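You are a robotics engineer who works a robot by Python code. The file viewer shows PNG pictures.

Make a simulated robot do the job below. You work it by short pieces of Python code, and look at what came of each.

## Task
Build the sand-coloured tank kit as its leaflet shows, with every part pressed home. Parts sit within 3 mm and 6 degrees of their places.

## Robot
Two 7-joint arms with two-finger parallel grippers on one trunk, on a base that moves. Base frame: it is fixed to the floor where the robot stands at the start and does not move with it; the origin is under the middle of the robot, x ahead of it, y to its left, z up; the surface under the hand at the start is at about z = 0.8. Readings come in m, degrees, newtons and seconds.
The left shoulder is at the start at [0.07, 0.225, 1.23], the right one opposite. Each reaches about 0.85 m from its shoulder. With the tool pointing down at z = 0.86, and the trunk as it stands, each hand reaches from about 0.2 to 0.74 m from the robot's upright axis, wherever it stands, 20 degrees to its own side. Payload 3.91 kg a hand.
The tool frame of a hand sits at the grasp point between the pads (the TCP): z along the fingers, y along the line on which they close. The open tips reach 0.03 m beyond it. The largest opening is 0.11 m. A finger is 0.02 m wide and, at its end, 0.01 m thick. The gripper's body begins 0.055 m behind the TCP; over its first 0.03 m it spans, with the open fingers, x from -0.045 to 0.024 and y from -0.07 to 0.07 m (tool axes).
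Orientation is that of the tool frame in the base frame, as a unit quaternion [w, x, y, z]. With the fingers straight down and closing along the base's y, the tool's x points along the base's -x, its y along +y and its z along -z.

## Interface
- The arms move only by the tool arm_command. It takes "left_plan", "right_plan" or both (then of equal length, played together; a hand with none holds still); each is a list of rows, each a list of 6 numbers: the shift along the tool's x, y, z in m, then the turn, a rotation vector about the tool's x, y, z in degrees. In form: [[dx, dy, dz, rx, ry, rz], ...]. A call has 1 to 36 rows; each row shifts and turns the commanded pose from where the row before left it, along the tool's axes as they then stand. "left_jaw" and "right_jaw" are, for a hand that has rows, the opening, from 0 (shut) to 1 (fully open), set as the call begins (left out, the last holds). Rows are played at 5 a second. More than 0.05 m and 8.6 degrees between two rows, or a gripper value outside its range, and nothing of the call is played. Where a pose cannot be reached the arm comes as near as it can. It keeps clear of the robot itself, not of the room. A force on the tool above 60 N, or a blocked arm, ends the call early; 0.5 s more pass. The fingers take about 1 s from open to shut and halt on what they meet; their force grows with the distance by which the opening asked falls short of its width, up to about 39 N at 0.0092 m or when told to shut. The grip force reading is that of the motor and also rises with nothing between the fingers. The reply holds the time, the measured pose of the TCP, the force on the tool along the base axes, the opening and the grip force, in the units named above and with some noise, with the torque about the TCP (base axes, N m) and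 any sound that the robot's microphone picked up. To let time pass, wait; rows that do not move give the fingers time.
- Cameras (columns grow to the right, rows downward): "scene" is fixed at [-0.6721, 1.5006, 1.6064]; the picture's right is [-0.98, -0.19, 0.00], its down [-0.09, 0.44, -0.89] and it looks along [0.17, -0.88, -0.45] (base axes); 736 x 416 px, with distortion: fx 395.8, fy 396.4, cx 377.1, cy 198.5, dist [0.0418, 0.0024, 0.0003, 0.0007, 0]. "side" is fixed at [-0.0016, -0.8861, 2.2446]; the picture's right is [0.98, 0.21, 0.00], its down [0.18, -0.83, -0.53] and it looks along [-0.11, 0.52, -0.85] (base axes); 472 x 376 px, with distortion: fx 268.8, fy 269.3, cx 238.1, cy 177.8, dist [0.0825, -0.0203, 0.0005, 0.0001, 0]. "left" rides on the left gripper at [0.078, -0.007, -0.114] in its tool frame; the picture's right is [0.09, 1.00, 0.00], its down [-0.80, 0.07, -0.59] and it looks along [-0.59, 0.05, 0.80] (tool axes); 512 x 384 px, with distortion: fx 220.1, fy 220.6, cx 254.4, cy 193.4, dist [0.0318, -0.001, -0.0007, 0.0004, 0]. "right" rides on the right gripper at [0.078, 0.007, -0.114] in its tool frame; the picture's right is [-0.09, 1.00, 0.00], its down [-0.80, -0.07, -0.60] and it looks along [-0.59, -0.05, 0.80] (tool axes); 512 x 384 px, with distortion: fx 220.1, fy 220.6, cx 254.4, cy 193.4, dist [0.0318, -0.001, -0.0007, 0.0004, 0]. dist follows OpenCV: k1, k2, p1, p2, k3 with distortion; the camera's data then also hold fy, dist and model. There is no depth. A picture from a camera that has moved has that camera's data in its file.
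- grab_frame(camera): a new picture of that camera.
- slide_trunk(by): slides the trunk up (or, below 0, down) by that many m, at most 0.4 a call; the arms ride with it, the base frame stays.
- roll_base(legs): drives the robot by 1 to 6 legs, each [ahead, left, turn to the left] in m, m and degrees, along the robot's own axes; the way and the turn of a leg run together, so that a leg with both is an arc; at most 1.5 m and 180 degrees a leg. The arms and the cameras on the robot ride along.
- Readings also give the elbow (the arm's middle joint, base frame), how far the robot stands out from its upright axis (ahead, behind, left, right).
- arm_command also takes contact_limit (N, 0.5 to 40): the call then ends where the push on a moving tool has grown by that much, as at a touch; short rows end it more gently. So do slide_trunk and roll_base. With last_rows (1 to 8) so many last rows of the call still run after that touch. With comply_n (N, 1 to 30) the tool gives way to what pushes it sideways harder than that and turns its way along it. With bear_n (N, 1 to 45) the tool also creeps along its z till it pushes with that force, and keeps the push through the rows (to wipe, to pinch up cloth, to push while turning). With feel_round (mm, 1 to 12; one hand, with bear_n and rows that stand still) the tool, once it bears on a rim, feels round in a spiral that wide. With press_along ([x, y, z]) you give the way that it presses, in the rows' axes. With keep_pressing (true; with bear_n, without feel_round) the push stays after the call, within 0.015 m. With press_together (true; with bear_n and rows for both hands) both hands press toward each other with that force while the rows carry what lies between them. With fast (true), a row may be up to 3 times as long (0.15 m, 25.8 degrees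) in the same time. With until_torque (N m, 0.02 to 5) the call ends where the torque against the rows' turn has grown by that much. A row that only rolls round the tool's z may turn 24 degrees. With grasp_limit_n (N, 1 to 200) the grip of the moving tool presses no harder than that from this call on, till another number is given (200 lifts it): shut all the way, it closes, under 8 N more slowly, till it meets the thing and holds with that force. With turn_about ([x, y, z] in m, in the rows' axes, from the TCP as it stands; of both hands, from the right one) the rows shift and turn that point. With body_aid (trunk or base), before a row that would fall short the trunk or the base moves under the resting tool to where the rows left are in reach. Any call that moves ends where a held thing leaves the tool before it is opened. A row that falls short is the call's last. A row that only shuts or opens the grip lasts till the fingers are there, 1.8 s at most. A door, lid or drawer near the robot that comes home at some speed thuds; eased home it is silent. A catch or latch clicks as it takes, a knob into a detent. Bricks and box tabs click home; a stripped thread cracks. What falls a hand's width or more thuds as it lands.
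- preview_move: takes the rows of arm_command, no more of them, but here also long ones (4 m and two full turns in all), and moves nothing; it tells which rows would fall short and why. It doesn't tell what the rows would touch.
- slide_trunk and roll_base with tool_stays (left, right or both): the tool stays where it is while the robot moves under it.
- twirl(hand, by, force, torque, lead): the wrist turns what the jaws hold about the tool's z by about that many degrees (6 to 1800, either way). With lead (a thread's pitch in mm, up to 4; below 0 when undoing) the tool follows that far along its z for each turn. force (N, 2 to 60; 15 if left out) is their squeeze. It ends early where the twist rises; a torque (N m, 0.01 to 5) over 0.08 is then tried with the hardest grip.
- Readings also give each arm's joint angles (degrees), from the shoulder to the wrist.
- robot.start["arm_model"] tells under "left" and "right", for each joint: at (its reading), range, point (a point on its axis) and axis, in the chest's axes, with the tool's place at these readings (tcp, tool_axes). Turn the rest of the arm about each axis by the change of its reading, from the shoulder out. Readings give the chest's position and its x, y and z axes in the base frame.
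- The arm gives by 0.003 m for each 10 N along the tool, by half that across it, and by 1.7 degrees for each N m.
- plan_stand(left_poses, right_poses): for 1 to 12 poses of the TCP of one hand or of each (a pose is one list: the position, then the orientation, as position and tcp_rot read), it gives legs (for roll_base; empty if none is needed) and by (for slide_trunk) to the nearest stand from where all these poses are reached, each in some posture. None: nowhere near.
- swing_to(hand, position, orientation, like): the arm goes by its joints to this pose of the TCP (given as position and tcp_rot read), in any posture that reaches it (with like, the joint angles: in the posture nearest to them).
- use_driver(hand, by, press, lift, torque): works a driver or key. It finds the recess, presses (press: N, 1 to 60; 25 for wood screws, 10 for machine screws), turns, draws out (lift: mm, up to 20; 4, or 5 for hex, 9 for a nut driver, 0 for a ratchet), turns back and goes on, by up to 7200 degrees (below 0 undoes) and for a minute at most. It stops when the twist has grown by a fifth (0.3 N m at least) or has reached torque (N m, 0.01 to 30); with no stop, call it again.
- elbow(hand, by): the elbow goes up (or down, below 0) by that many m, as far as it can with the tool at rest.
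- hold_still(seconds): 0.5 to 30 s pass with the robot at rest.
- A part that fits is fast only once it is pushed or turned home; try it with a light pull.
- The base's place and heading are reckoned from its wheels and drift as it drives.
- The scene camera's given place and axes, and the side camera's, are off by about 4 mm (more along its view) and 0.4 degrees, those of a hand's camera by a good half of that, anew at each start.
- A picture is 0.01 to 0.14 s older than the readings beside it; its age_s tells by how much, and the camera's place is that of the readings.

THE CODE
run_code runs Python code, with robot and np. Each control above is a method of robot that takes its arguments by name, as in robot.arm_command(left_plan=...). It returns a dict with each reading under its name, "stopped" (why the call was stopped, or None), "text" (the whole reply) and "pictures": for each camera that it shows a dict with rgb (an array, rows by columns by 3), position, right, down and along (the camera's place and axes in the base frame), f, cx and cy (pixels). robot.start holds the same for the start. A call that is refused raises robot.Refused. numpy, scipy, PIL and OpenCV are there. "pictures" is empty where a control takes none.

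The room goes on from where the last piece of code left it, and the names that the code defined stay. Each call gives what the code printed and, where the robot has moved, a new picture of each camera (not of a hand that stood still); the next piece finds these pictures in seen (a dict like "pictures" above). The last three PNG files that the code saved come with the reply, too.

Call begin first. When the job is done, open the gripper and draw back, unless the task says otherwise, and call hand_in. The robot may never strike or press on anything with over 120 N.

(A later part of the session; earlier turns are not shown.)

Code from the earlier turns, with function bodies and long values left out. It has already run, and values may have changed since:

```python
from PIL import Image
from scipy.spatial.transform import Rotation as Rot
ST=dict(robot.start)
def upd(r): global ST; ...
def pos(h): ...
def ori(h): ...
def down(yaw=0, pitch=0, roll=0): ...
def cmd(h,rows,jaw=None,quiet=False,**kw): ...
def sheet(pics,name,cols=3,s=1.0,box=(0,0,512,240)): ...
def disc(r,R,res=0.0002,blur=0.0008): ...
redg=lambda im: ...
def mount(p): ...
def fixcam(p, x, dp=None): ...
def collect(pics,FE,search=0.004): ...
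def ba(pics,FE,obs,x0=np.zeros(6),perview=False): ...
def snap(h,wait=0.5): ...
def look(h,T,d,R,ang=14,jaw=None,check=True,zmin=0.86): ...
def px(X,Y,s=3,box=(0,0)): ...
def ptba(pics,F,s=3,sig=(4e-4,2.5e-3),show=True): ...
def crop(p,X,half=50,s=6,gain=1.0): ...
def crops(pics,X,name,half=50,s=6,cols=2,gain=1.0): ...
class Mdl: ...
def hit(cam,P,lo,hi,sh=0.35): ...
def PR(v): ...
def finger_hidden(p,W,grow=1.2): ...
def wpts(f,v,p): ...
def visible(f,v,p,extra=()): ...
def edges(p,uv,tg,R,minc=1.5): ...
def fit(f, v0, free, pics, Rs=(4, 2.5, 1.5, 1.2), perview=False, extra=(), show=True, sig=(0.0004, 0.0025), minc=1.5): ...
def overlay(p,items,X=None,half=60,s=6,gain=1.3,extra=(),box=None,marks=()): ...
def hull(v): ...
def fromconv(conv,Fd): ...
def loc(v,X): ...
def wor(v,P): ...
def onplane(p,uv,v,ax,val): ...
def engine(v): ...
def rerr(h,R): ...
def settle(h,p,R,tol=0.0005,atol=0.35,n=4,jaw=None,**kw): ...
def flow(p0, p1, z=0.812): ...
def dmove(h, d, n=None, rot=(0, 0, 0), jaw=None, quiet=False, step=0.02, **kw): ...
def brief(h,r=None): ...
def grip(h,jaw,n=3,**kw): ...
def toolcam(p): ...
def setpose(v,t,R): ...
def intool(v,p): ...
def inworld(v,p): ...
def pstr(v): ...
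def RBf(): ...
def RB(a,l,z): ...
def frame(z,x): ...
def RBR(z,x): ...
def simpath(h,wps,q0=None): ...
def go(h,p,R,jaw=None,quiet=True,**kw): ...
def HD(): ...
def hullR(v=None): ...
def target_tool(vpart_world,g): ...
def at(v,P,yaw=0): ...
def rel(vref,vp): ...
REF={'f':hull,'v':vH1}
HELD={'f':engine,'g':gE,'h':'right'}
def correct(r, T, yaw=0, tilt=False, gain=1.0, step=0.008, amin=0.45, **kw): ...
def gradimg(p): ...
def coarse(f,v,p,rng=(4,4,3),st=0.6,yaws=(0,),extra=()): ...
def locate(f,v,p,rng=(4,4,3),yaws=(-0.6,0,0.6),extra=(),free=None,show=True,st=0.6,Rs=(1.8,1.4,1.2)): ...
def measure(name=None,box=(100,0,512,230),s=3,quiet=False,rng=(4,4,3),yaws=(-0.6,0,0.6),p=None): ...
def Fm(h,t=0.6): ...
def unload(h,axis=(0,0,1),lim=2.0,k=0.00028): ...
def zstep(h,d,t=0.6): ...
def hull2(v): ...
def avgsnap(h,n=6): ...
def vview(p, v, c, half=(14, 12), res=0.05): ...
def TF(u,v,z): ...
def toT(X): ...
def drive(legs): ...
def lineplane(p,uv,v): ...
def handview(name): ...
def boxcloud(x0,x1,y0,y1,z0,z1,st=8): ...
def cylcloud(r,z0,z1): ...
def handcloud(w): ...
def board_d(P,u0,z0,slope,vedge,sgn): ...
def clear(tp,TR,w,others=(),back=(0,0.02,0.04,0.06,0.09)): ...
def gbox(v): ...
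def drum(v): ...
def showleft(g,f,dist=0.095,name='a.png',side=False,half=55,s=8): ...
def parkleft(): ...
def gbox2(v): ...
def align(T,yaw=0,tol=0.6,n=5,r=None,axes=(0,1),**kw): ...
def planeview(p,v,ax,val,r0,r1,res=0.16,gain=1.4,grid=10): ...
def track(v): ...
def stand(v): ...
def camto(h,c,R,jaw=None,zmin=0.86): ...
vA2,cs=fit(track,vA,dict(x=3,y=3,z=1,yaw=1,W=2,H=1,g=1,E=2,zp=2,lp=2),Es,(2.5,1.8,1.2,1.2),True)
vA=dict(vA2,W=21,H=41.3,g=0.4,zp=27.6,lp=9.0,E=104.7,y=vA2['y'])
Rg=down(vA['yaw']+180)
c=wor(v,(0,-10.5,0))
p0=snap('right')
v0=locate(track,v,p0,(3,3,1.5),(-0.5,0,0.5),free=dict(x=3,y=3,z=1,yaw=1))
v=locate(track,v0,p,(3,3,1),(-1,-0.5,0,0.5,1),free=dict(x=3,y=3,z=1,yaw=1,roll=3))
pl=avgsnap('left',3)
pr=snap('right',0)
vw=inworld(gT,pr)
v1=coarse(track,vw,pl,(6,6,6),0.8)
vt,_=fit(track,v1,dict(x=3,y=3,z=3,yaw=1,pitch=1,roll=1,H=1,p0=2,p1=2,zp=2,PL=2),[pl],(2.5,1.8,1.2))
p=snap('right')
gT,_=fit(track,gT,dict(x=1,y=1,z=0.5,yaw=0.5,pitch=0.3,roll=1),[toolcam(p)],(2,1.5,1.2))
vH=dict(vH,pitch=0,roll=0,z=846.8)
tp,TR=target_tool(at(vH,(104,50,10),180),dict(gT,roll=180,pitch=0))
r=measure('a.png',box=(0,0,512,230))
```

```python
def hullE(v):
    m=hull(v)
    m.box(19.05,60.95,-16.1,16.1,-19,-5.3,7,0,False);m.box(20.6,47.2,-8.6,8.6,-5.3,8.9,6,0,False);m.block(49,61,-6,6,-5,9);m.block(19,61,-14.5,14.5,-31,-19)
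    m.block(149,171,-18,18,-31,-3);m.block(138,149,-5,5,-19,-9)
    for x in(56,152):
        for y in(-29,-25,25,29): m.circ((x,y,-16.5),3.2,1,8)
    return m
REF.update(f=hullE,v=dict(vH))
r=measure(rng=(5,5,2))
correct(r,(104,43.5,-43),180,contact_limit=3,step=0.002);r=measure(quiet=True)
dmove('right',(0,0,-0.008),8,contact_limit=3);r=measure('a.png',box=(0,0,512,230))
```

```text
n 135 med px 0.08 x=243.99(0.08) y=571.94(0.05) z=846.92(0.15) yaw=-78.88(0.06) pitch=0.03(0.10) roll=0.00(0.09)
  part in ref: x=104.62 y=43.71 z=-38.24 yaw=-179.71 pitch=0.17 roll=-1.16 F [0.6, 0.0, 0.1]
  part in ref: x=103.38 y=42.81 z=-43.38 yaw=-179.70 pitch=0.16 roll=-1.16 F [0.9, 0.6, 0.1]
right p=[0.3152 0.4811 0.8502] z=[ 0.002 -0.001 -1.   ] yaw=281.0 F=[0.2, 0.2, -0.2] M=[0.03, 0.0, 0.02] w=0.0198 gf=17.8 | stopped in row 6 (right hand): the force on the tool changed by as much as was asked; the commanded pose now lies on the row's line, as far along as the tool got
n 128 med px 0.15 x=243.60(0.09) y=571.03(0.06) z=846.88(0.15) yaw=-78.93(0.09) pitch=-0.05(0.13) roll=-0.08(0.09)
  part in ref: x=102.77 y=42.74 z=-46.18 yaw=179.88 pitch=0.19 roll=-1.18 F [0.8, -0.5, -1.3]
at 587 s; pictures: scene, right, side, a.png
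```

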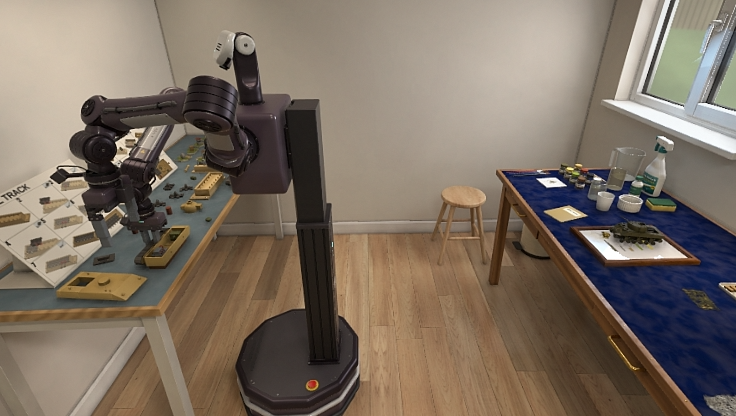

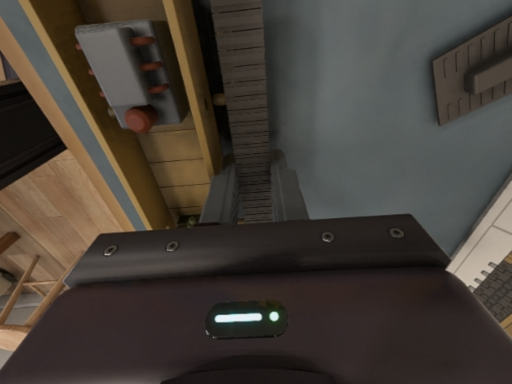

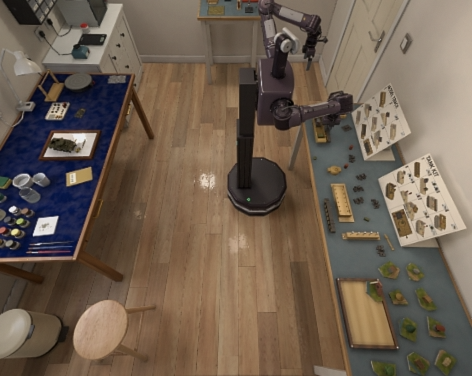

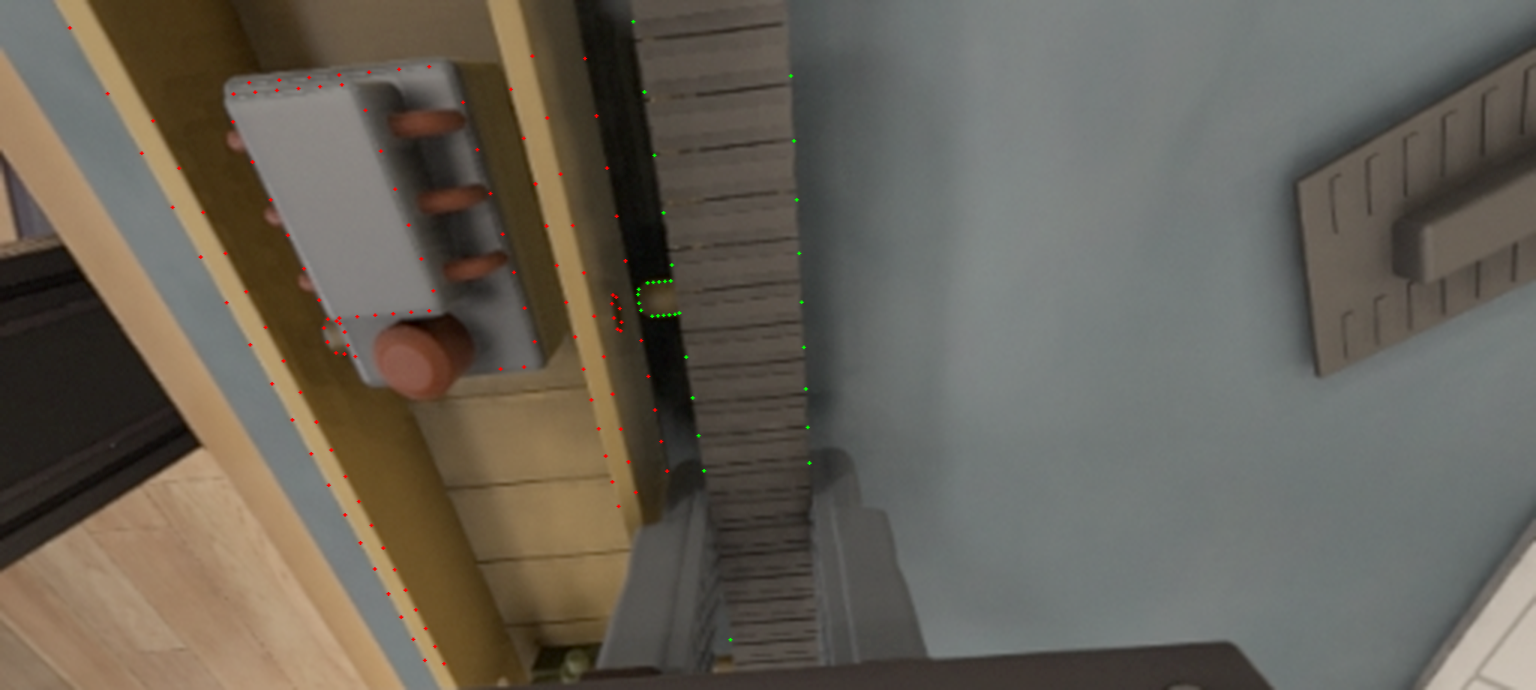

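```python
def peck(r,T,yaw,zfloor,tolx=0.4,toly=1.0,n=8):
    for i in range(n):
        if abs(r['x']-T[0])<tolx and abs(r['y']-T[1])<toly and r['z']<zfloor+0.7 and abs((r['yaw']-yaw+180)%360-180)<0.6: return r
        R=PR(REF['v'])[1];d=R@np.array([T[0]-r['x'],T[1]-r['y'],0])*1e-3*0.8
        if r['z']<zfloor+1.2: dmove(HELD['h'],d+[0,0,0.0015],3,quiet=True)
        else: dmove(HELD['h'],d,2,quiet=True)
        cmd(HELD['h'],[list(ori(HELD['h']).T@np.array([0,0,-0.0008]))+[0,0,0]]*8,contact_limit=2.5,quiet=True) if False else quietdown(HELD['h'])
        r=measure(quiet=True,rng=(3,3,2))
    return r
def quietdown(h,d=0.0008,n=8,lim=2.5):
    return upd(robot.arm_command(**{h+'_plan':[[float(x) for x in ori(h).T@np.array([0,0,-d])]+[0,0,0]]*n},contact_limit=lim))
r=peck(r,(104,42.8),180,-46.2)
brief('right')
```

```text
part in ref: x=104.06 y=43.26 z=-46.37 yaw=179.84 pitch=0.18 roll=-1.08 F [-0.2, -0.2, -0.4]
right p=[0.3166 0.4812 0.8493] z=[ 0.002 -0.001 -1.   ] yaw=281.0 F=[-0.2, -0.2, -0.4] M=[0.0, 0.0, 0.02] w=0.0198 gf=18.6
at 590 s; pictures: scene, side
```

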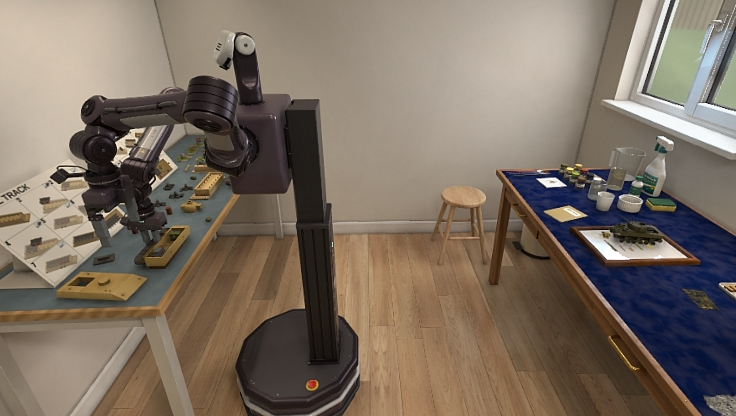

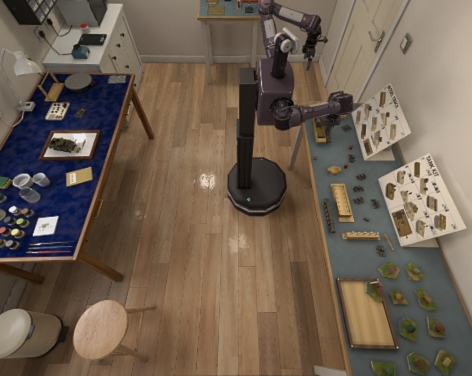

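```python
grip('right',0.0252/0.11,5)
dmove('right',(0,0,0.03),10,quiet=True);dmove('right',(0,0,0.05),3,quiet=True)
vH=dict(REF['v'],pitch=0,roll=0)
vT=dict(vA,**at(vH,(104,43.3,-46.4),180))
def both(p,vh,vt,rng=(3,3,2),show=True,troll=1.0):
    vh=locate(hullE,dict(vh,pitch=0,roll=0),p,rng,extra=[(track,vt)],show=show,free=dict(x=3,y=3,z=2,yaw=1,pitch=0.2,roll=troll if troll>1 else 0.2))
    vt=locate(track,vt,p,rng,extra=[(hullE,vh)],show=show,free=dict(x=3,y=3,z=2,yaw=1,pitch=0.5,roll=troll))
    r=rel(vh,vt)
    print('track in hull',pstr(r),'pins',loc(vh,wor(vt,(48,9,28))).round(1),loc(vh,wor(vt,(-48,9,28))).round(1))
    return vh,vt
Rv=down(vH['yaw']+270,-8)
go('right',wor(vH,(104,-10,110)),Rv)
p1=camto('right',wor(vH,(104,42,165)),Rv,jaw=1)
vh1,vt1=both(p1,vH,vT)
Image.fromarray(overlay(p1,[(hullE,vh1),(track,vt1)],box=(60,0,460,170),s=4)).save('a.png')
```

```text
right p=[0.3168 0.4807 0.8491] z=[ 0.001  0.002 -1.   ] yaw=281.0 F=[0.4, -0.2, 0.4] M=[-0.02, 0.0, -0.05] w=0.0255 gf=0.0
Traceback (most recent call last):
  File "code71", line 14, in <module>
    p1=camto('right',wor(vH,(104,42,165)),Rv,jaw=1)
  File "code65", line 4, in camto
    assert hp[:,2].min()>zmin,hp[:,2].min()
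           ^^^^^^^^^^^^^^^^^^
AssertionError: 0.8564097281890907
at 598 s; pictures: scene, right, side
```

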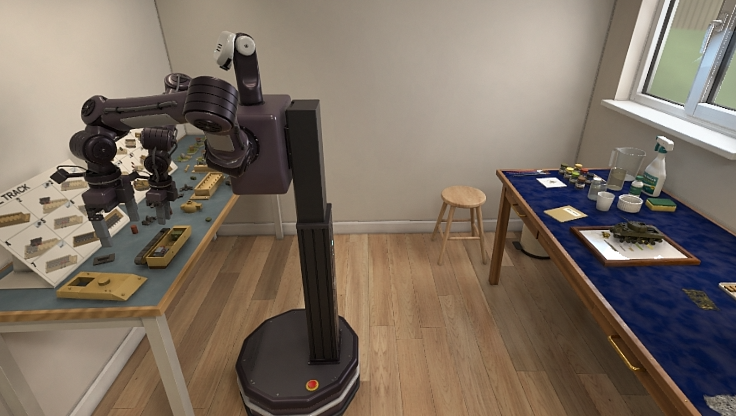

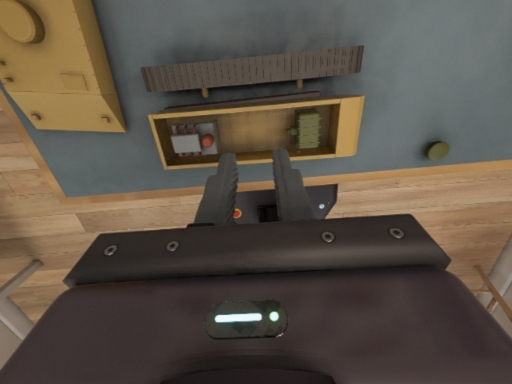

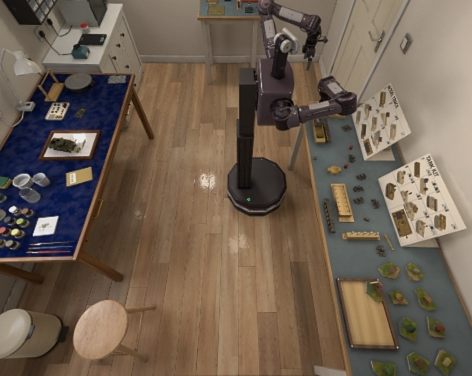

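```python
p1=camto('right',wor(vH,(104,44,176)),Rv,jaw=1)
vh1,vt1=both(p1,vH,vT)
Image.fromarray(overlay(p1,[(hullE,vh1),(track,vt1)],box=(60,0,460,170),s=4)).save('a.png')
p2=camto('right',wor(vH,(104,125,176)),Rv)
vh2,vt2=both(p2,vh1,vt1)
Image.fromarray(overlay(p2,[],box=(60,30,460,200),s=4)).save('b.png')
sheet([planeview(p1,vh1,2,-18,(30,180),(10,70),0.1)],'c.png',1)
```

```text
n 183 med px 0.14 x=242.45(0.09) y=573.25(0.10) z=847.71(0.20) yaw=-79.01(0.04) pitch=0.01(0.10) roll=-0.02(0.12)
n 133 med px 0.18 x=306.26(0.08) y=479.73(0.06) z=800.74(0.13) yaw=101.05(0.03) pitch=0.07(0.17) roll=-1.35(0.13)
track in hull x=103.98 y=44.82 z=-46.93 yaw=-179.94 pitch=0.08 roll=-1.37 pins [ 55.9  35.1 -19.2] [151.9  35.2 -19.1]
n 90 med px 0.11 x=240.41(0.49) y=570.48(0.24) z=846.53(0.80) yaw=-79.05(0.13) pitch=0.00(0.19) roll=-0.04(0.16)
n 71 med px 0.19 x=307.62(0.12) y=477.71(0.10) z=799.74(0.22) yaw=101.01(0.13) pitch=-0.04(0.28) roll=0.16(0.17)
track in hull x=103.86 y=48.39 z=-46.75 yaw=-179.95 pitch=-0.04 roll=0.12 pins [ 55.9  39.4 -18.7] [151.9  39.5 -18.8]
at 601 s; pictures: scene, right, side, a.png, b.png, c.png
```

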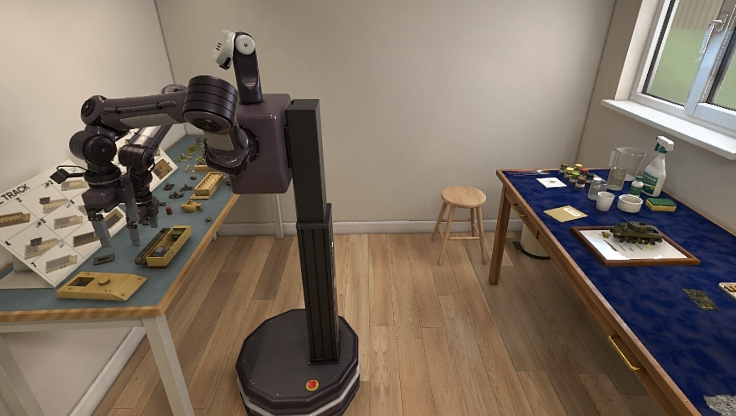

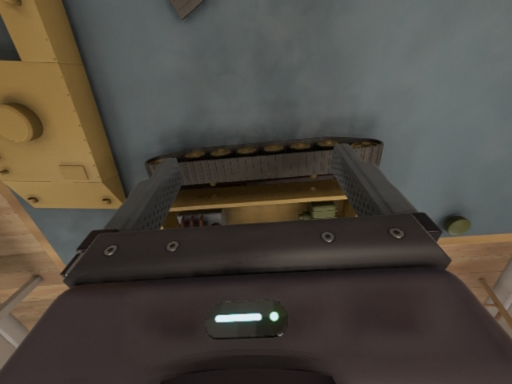

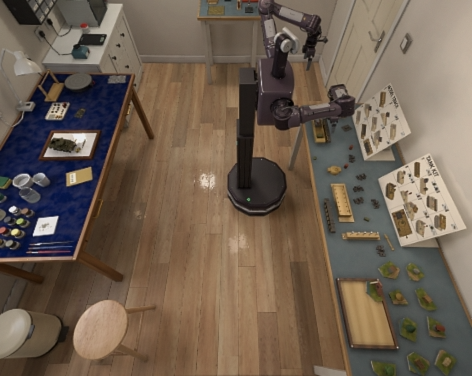

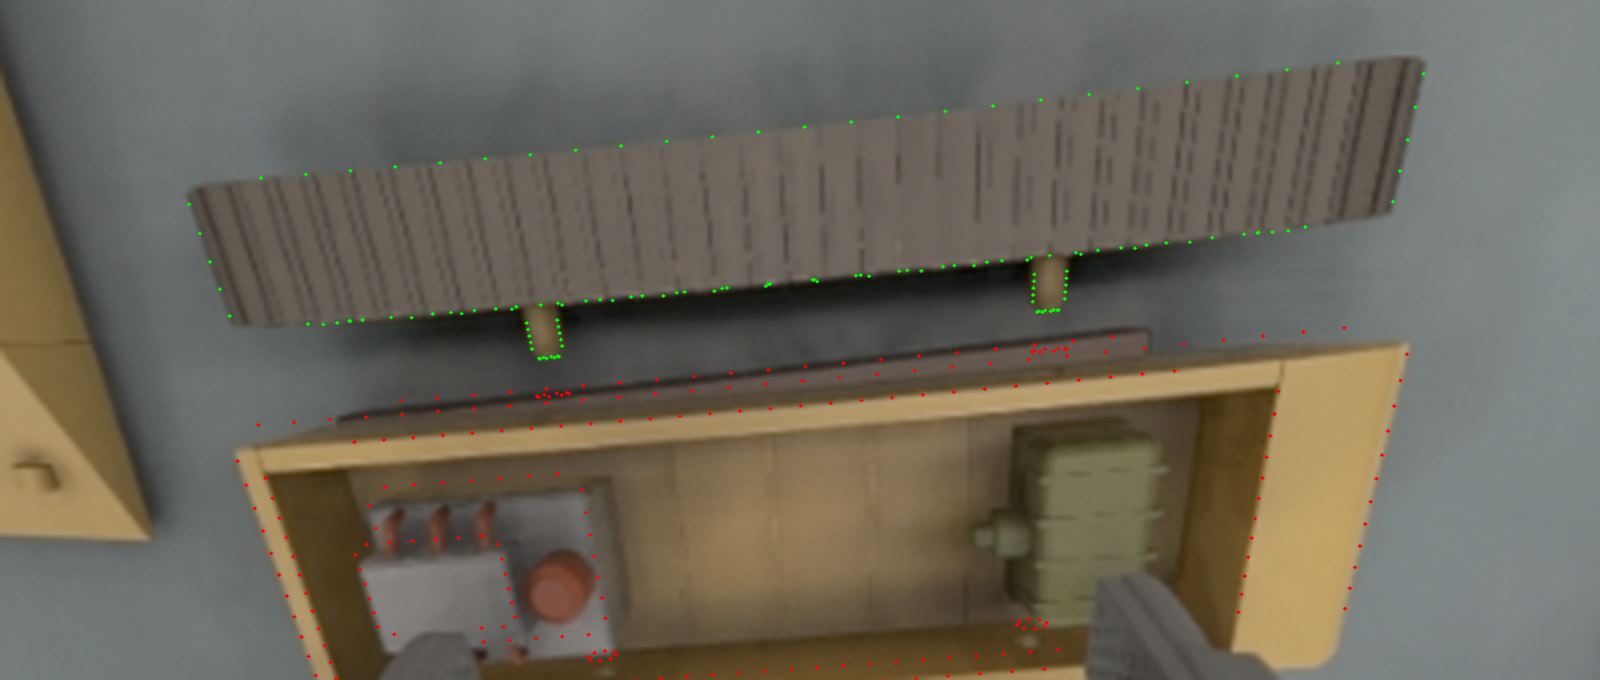

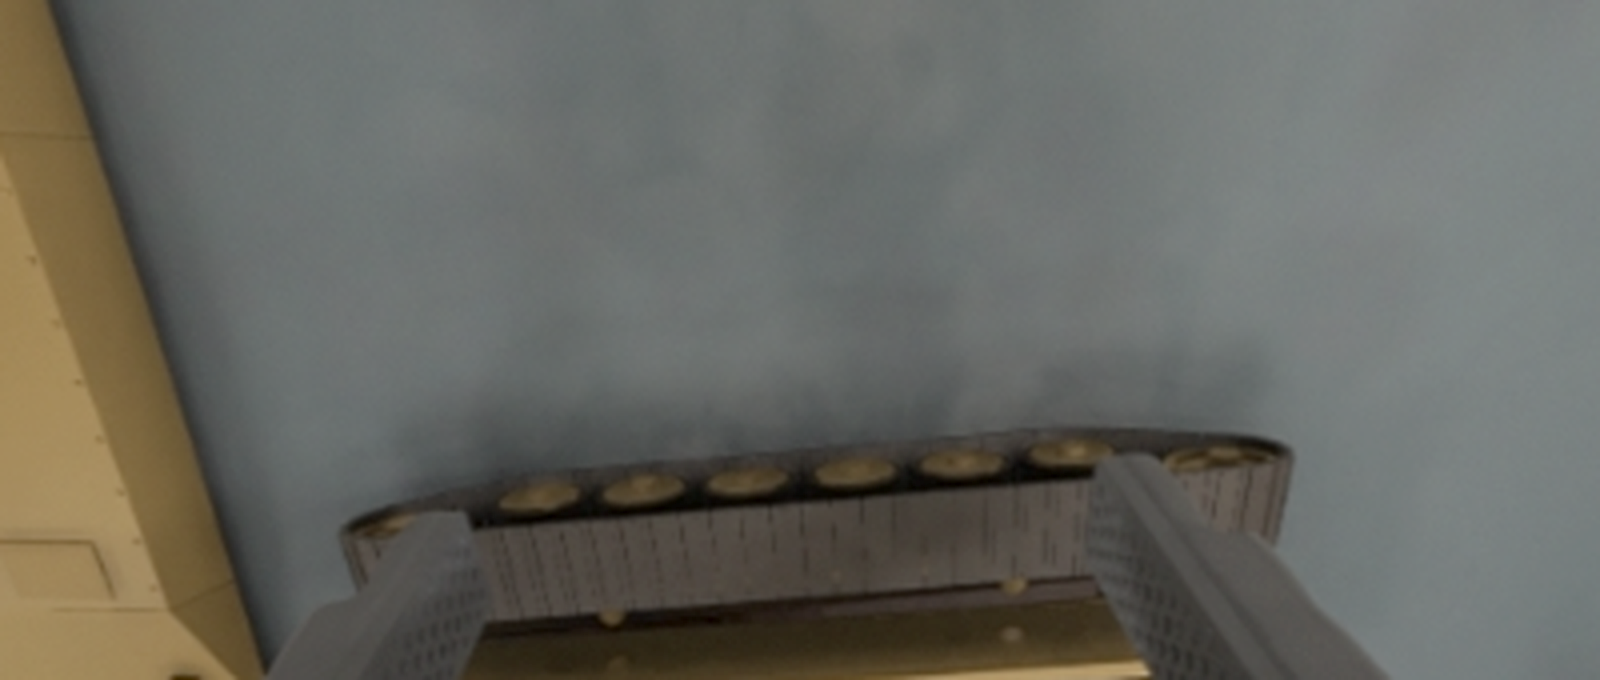

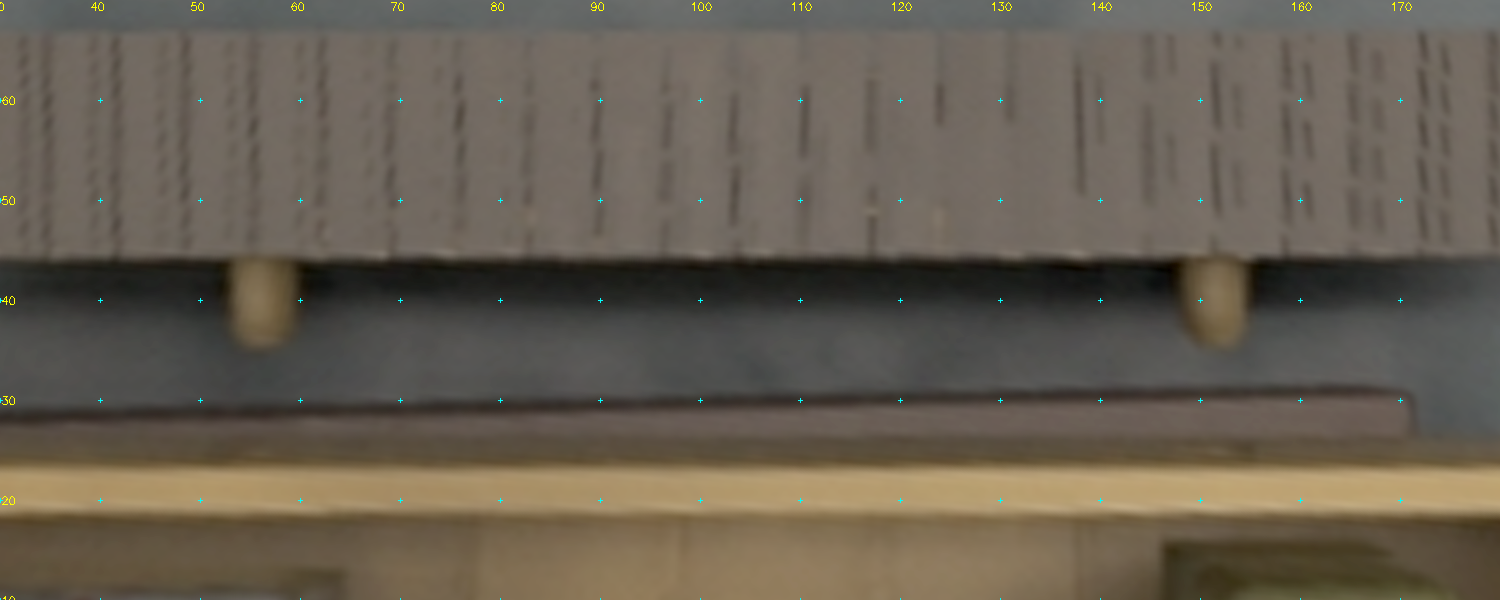

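```python
vH=locate(hullE,dict(vh2,pitch=0,roll=0,z=847),p1,(3,3,2),extra=[(track,vt1)]);vT=vt1
print(pstr(rel(vH,vT)))
def stand2(v):
    m=Mdl();m.box(-86,86,-26.3,26.3,-13,0,12,3);return m
vS=locate(stand2,at(vH,(88,6,-34),1),p1,(5,3,0.1),(-1,0,1),extra=[(hullE,vH),(track,vT)],free=dict(x=3,y=3,yaw=2));print('stand in hull',pstr(rel(vH,vS)))
def strad(vh,side,x,ytip,ztip,th,yawoff=0):
    R=down(vh['yaw']+yawoff,0,-th*side*(1 if yawoff==0 else -1));return wor(vh,(x,ytip*side,ztip))-R[:,2]*0.03,R
tp,TR=strad(vH,1,104,43,-26,6)
go('right',pos('right')+[0,0,0.03],ori('right'))
go('right',tp-TR[:,2]*0.08,TR,jaw=0.062/0.11)
go('right',tp-TR[:,2]*0.035,TR,step=0.01)
p=snap('right');vH,vT=both(p,vH,vT,(4,4,2));print(loc(vH,p['tp']+p['tR'][:,2]*0.065))
tp,TR=strad(vH,1,104,43,-26,6)
go('right',tp,TR,contact_limit=3,step=0.004)
p=snap('right');vH,vT=both(p,vH,vT);print('tips',loc(vH,p['tp']+p['tR'][:,2]*0.03))
Image.fromarray(overlay(p,[(hullE,vH),(track,vT)],box=(60,0,400,230),s=4)).save('a.png')
```

```text
n 224 med px 0.09 x=238.61(0.07) y=572.49(0.10) z=847.73(0.20) yaw=-79.05(0.03) pitch=0.02(0.10) roll=0.07(0.09)
x=103.94 y=48.73 z=-47.01 yaw=-179.90 pitch=0.09 roll=-1.28
n 26 med px 0.69 x=259.13(0.24) y=493.57(1.10) yaw=-77.83(0.11)
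stand in hull x=81.39 y=5.11 z=-34.00 yaw=1.22 pitch=0.00 roll=-0.00
n 163 med px 0.10 x=239.38(0.10) y=571.44(0.06) z=846.86(0.22) yaw=-79.03(0.06) pitch=-0.12(0.14) roll=0.06(0.12)
n 85 med px 0.13 x=306.71(0.14) y=478.57(0.22) z=799.37(0.35) yaw=100.96(0.06) pitch=-0.07(0.25) roll=-0.64(0.20)
track in hull x=103.88 y=48.39 z=-47.76 yaw=180.00 pitch=-0.19 roll=-0.58 pins [ 56.   39.1 -19.7] [152.   39.1 -20. ]
[102.5852  42.9405 -25.7626]
n 151 med px 0.14 x=238.49(0.10) y=570.86(0.05) z=846.04(0.18) yaw=-79.19(0.06) pitch=0.01(0.10) roll=-0.13(0.11)
n 52 med px 0.13 x=305.99(0.34) y=478.10(0.22) z=798.59(0.29) yaw=100.97(0.07) pitch=-0.20(0.20) roll=-1.07(0.48)
track in hull x=103.78 y=49.02 z=-47.32 yaw=-179.84 pitch=-0.18 roll=-1.20 pins [ 55.9  39.3 -19.4] [151.9  39.6 -19.7]
tips [104.2677  43.6865 -24.8527]
at 610 s; pictures: scene, right, side, a.png
```

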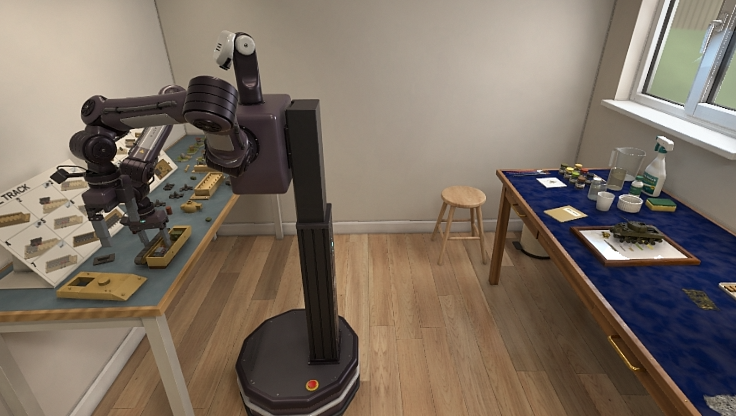

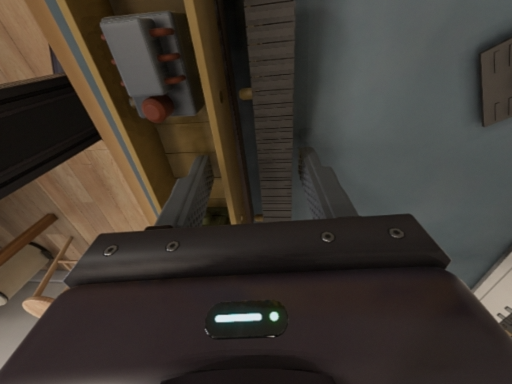

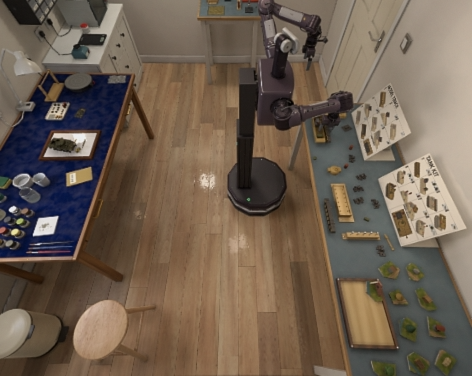

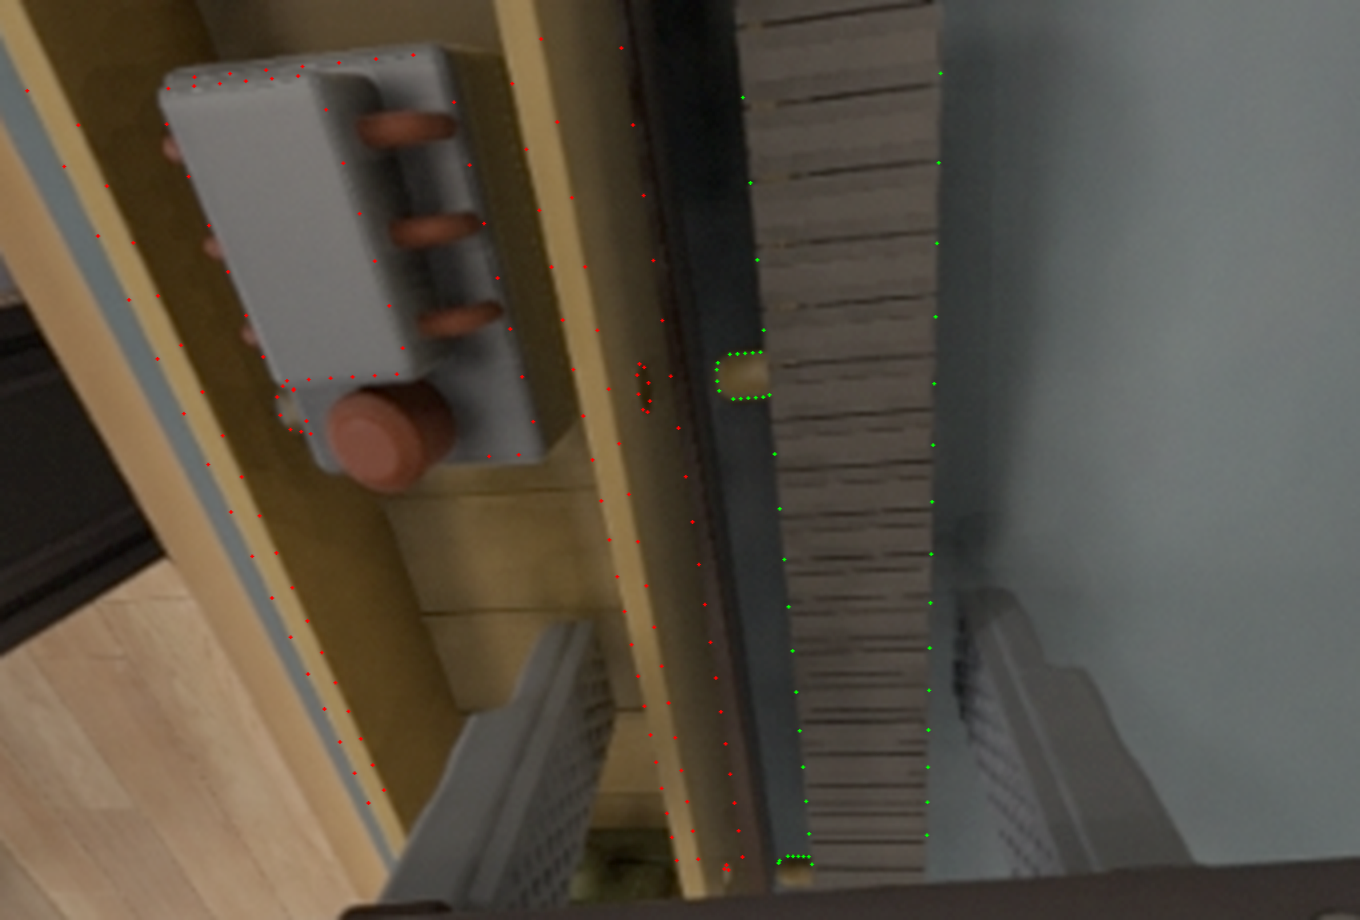

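```python
def tipturn(h,rot,d=(0,0,0),n=3,about=0.03,**kw):
    c=ori(h)[:,2]*about;dd=np.array(d,float)+c-Rot.from_rotvec(np.radians(rot)).as_matrix()@c
    return dmove(h,dd,n,rot=rot,quiet=True,**kw)
HX=PR(vH)[1][:,0]
tipturn('right',HX*-1.5,(0,0,-0.001))
for w in(0.055,0.050,0.046,0.042):
    grip('right',w/0.11,5,grasp_limit_n=3)
p=snap('right')
vh_=dict(vH,**at(vH,(0,3,0)));vt_=dict(vT,**at(vT,(0,6,0)))
vH,vT=both(p,vh_,vt_,(5,5,2),troll=4);print('tips',loc(vH,p['tp']+p['tR'][:,2]*0.03),pstr(vH),pstr(vT))
Image.fromarray(overlay(p,[(hullE,vH),(track,vT)],box=(60,0,400,230),s=4)).save('a.png')
```

```text
right p=[0.3059 0.477  0.8518] z=[-0.124 -0.022 -0.992] yaw=280.8 F=[-0.2, 0.4, 0.1] M=[0.03, 0.0, 0.02] w=0.0550 gf=0.2
right p=[0.3058 0.477  0.8518] z=[-0.124 -0.019 -0.992] yaw=281.0 F=[0.1, 0.3, 0.0] M=[-0.02, -0.02, -0.01] w=0.0498 gf=0.0
right p=[0.3042 0.4769 0.8501] z=[-0.124 -0.022 -0.992] yaw=281.0 F=[-0.9, -0.5, 0.5] M=[-0.01, -0.04, -0.01] w=0.0457 gf=0.1
right p=[0.3047 0.4767 0.8504] z=[-0.123 -0.018 -0.992] yaw=281.2 F=[0.0, 0.1, -0.2] M=[0.01, 0.02, 0.02] w=0.0412 gf=0.1
n 143 med px 0.08 x=239.35(0.10) y=572.15(0.04) z=847.51(0.17) yaw=-78.84(0.07) pitch=-0.17(0.10) roll=-0.20(0.11)
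n 58 med px 0.11 x=299.18(0.15) y=477.97(0.22) z=800.43(0.30) yaw=100.86(0.07) pitch=-0.18(0.22) roll=-0.04(0.21)
track in hull x=103.84 y=40.64 z=-47.26 yaw=179.70 pitch=-0.35 roll=-0.24 pins [ 56.   31.8 -19. ] [152.   31.3 -19.6]
tips [105.2083  41.9801 -25.6396] x=239.35 y=572.15 z=847.51 yaw=-78.84 pitch=-0.17 roll=-0.20 x=299.18 y=477.97 z=800.43 yaw=100.86 pitch=-0.18 roll=-0.04
at 618 s; pictures: scene, right, side, a.png
```

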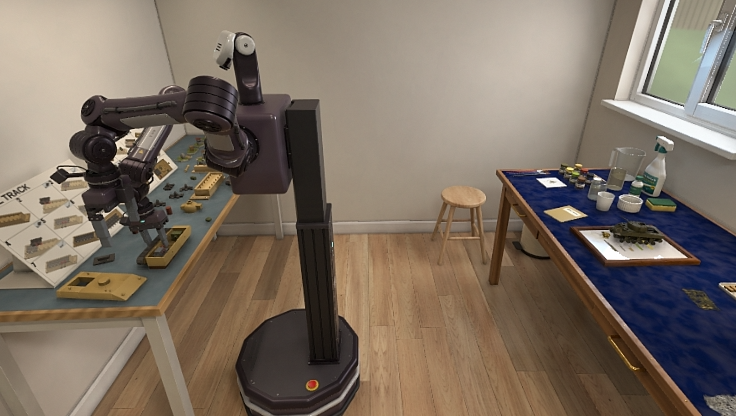

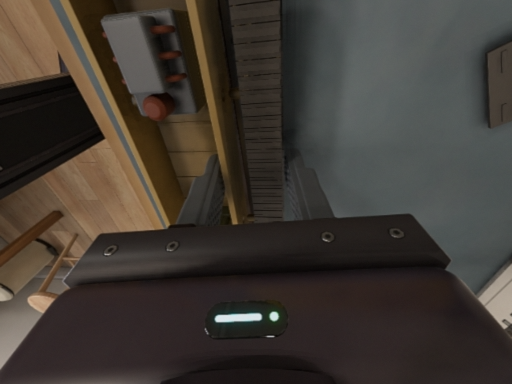

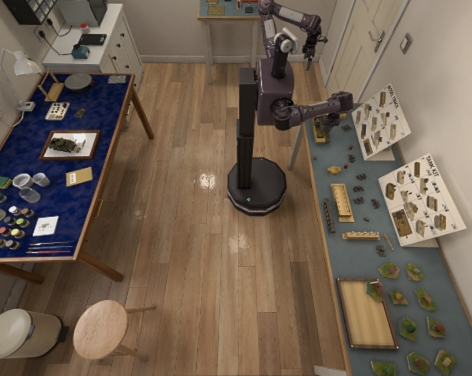

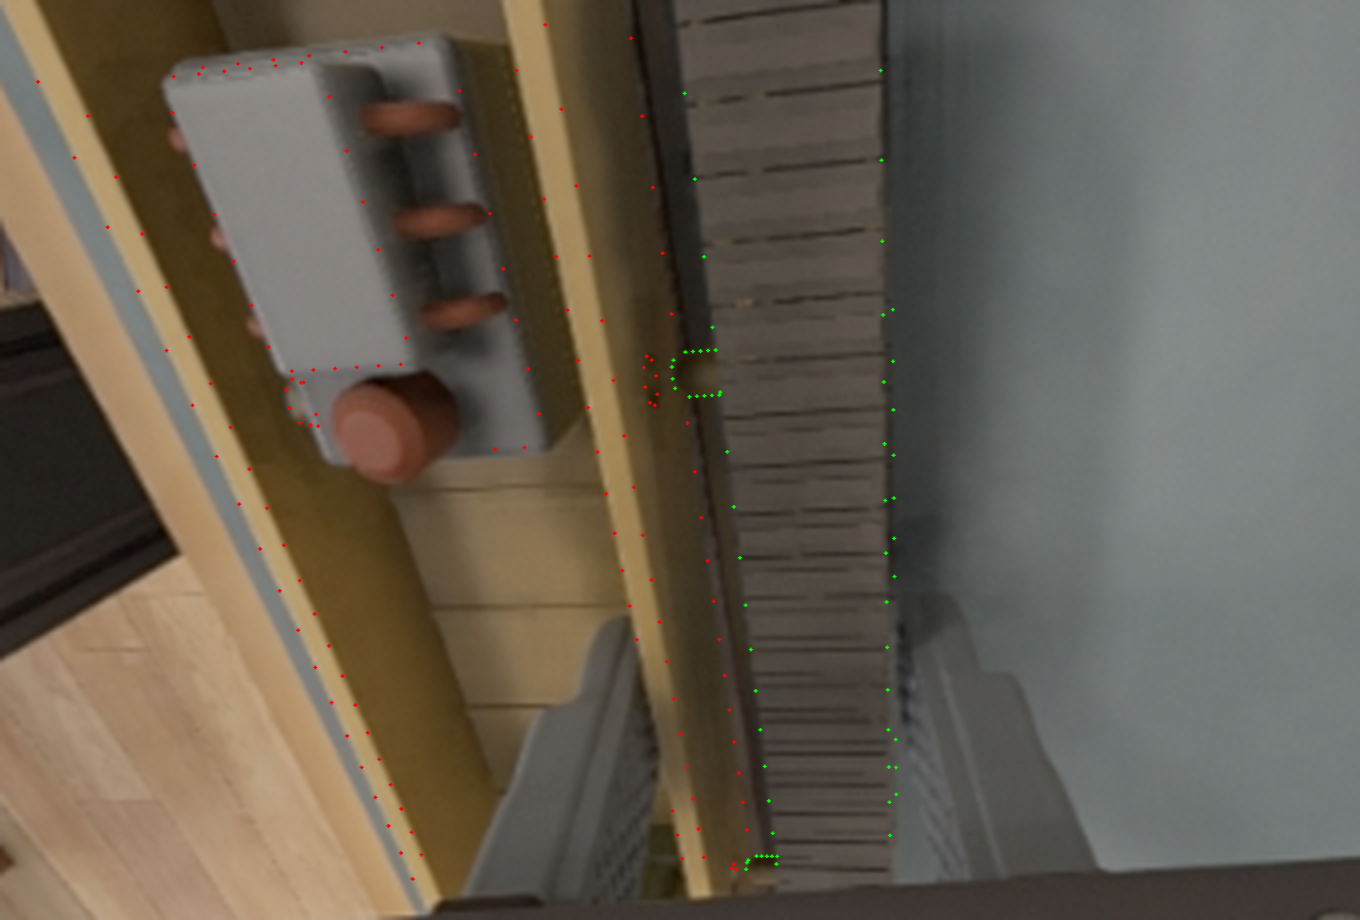

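```python
def state(name='a.png',dh=0,dt=0,box=(60,0,400,230),rng=(4,4,2.5)):
    global vH,vT,pS
    pS=p=snap('right')
    vh_=dict(vH,**at(vH,(0,dh,0)));vt_=dict(vT,**at(vT,(0,dt,0)))
    vH,vT=both(p,vh_,vt_,rng,show=False,troll=4);print('tips',loc(vH,p['tp']+p['tR'][:,2]*0.03).round(1),'hull',pstr(vH),'w',ST['right_grip_width'],ST['right_grip_force'],ST['right_force'])
    if name: Image.fromarray(overlay(p,[(hullE,vH),(track,vT)],box=box,s=4)).save(name)
grip('right',0.037/0.11,6,grasp_limit_n=3);state('a.png',2,2)
grip('right',0.032/0.11,6,grasp_limit_n=3);state('b.png',1,1)
```

```text
right p=[0.3046 0.4777 0.8515] z=[-0.124 -0.025 -0.992] yaw=281.0 F=[0.2, 0.3, 0.4] M=[-0.01, 0.01, 0.01] w=0.0377 gf=0.0
track in hull x=104.61 y=37.40 z=-47.47 yaw=179.87 pitch=-0.72 roll=0.35 pins [ 56.9  28.7 -18.8] [152.9  28.5 -20. ]
tips [106.1  40.8 -26.2] hull x=240.18 y=573.27 z=847.40 yaw=-78.82 pitch=-0.28 roll=0.08 w 0.0377 0.0 [-0.1, -0.1, -0.5]
right p=[0.3049 0.4774 0.8514] z=[-0.126 -0.021 -0.992] yaw=281.0 F=[-0.8, 0.5, 0.0] M=[-0.03, -0.01, 0.02] w=0.0350 gf=0.1
track in hull x=104.29 y=33.06 z=-45.64 yaw=-179.94 pitch=-0.45 roll=0.29 pins [ 56.5  24.1 -17.2] [152.5  24.3 -18. ]
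tips [105.8  37.5 -25.9] hull x=243.94 y=574.08 z=847.38 yaw=-78.92 pitch=-0.17 roll=-0.02 w 0.0309 0.1 [-0.4, 0.1, -0.2]
at 623 s; pictures: scene, right, side, a.png, b.png
```

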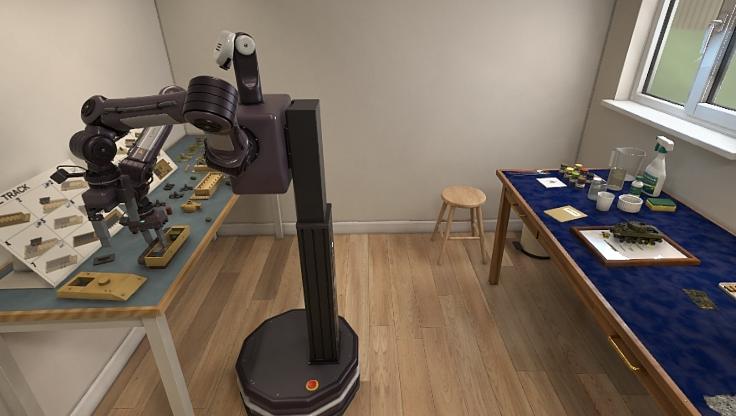

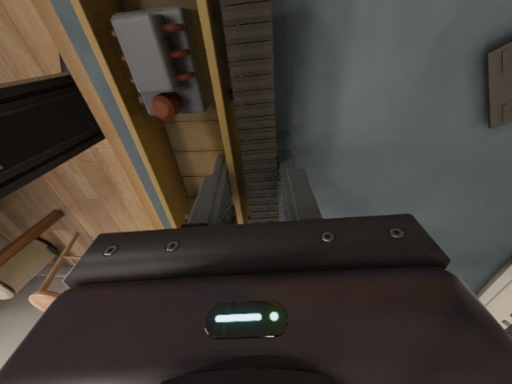

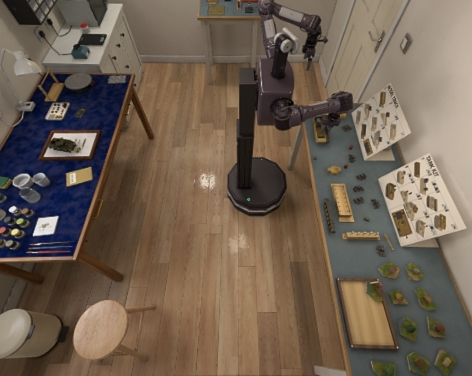

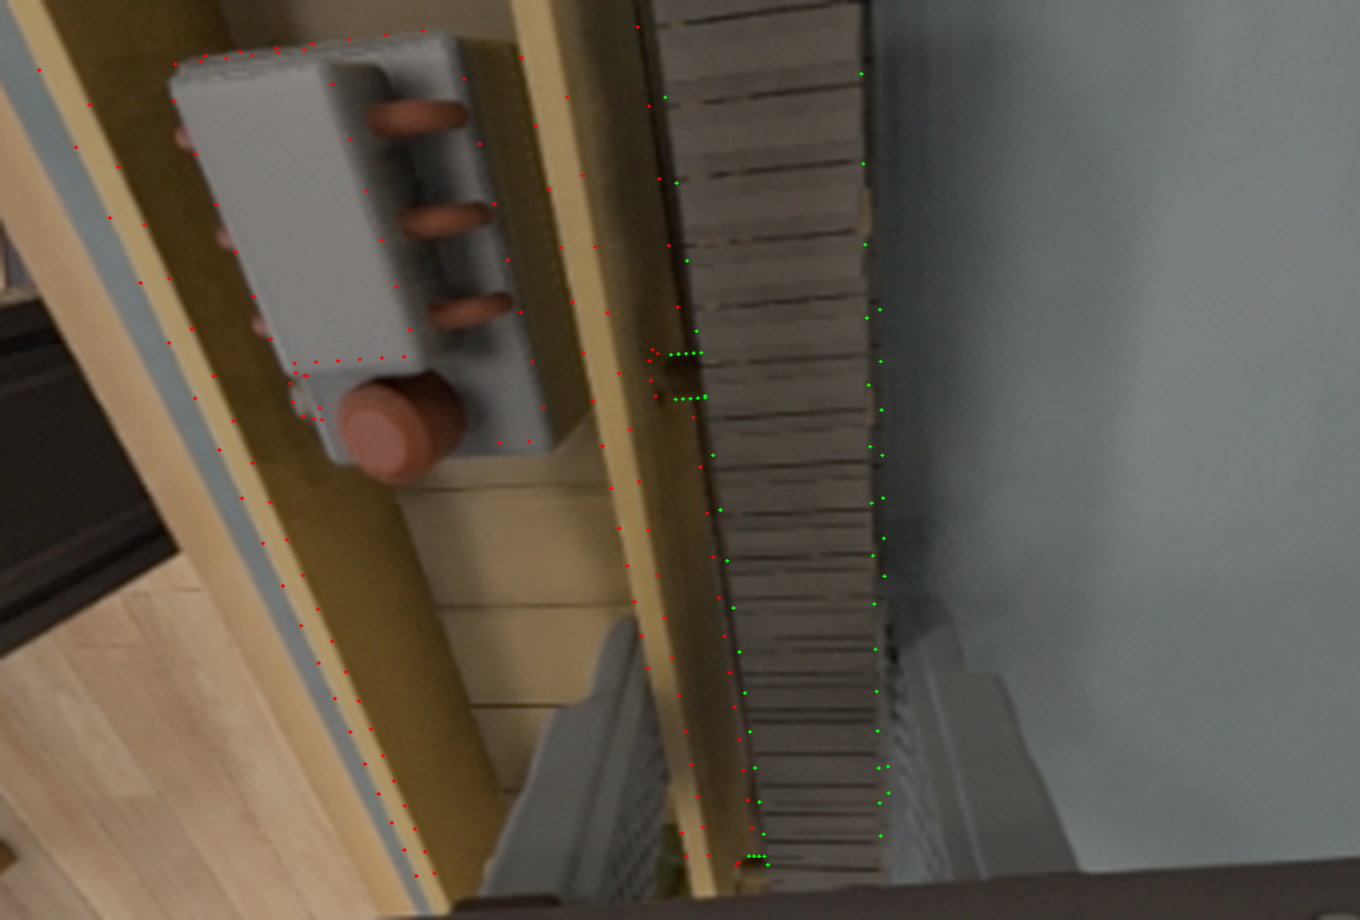

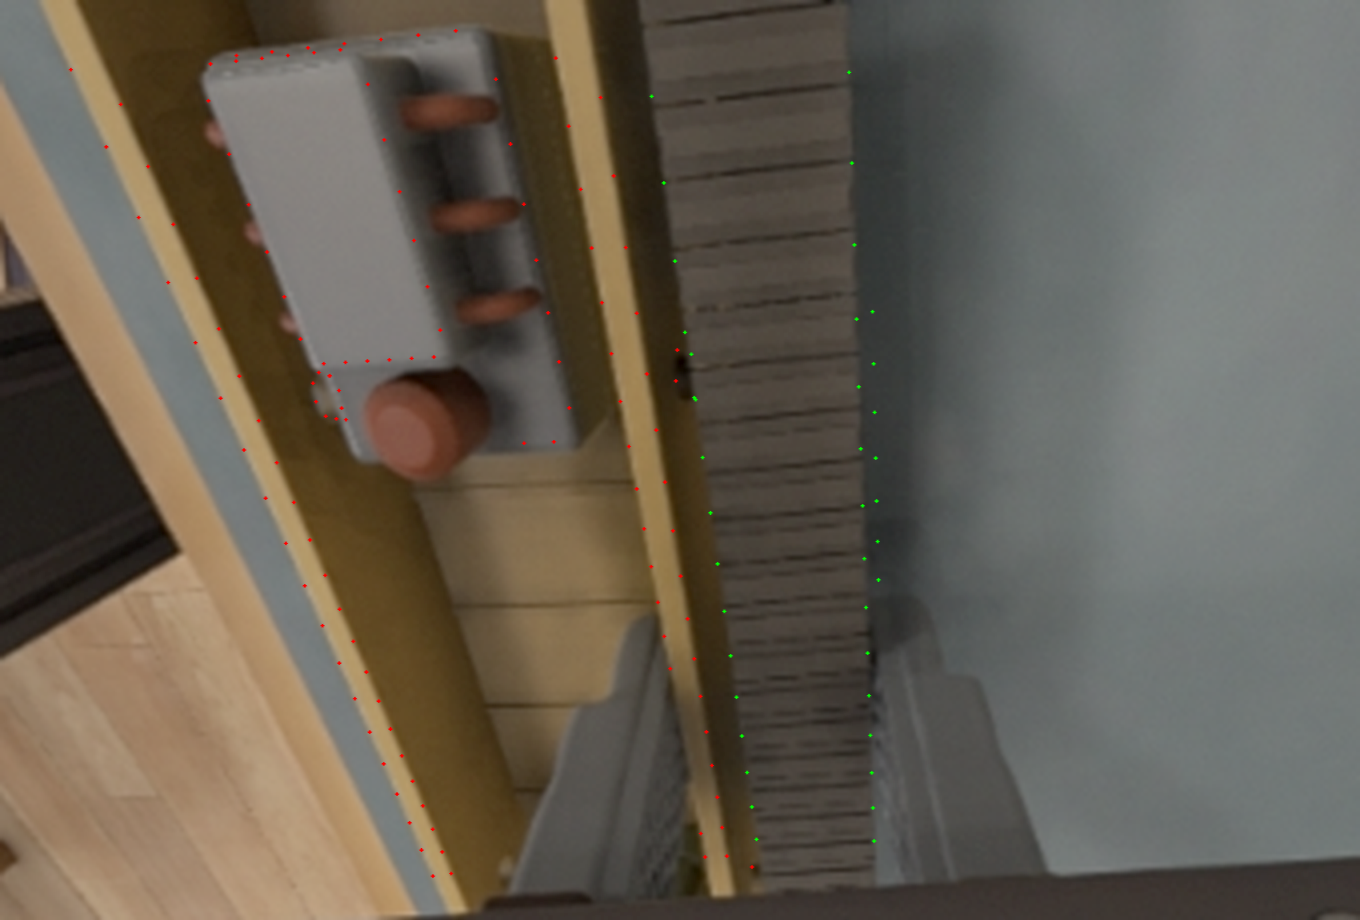

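```python
HX=PR(vH)[1][:,0];HY=PR(vH)[1][:,1]
tipturn('right',HX*7.3,-HY*0.001+np.array([0,0,0.001]),n=8,about=0.018)
state('a.png',0,1)
grip('right',0.0,8,grasp_limit_n=4);state('b.png',1,2)
```

```text
track in hull x=106.65 y=27.35 z=-41.99 yaw=-179.51 pitch=-0.33 roll=0.62 pins [ 58.9  18.2 -13.6] [154.9  19.1 -14.2]
tips [105.3  38.  -25. ] hull x=244.90 y=573.17 z=847.16 yaw=-78.89 pitch=-0.02 roll=-0.69 w 0.0324 0.1 [-0.6, 0.4, 0.4]
right p=[0.3026 0.477  0.8519] z=[-0.005  0.004 -1.   ] yaw=281.0 F=[-0.3, 0.8, 1.7] M=[0.04, 0.01, -0.01] w=0.0262 gf=4.0 | heard: snap
track in hull x=103.14 y=30.76 z=-44.63 yaw=-179.90 pitch=-0.41 roll=-1.44 pins [ 55.4  21.  -16.5] [151.4  21.1 -17.2]
tips [104.8  38.4 -25.7] hull x=244.63 y=572.47 z=847.82 yaw=-78.86 pitch=0.07 roll=-0.14 w 0.0262 4.2 [0.4, -0.6, 1.2]
at 633 s; pictures: scene, right, side, a.png, b.png
```

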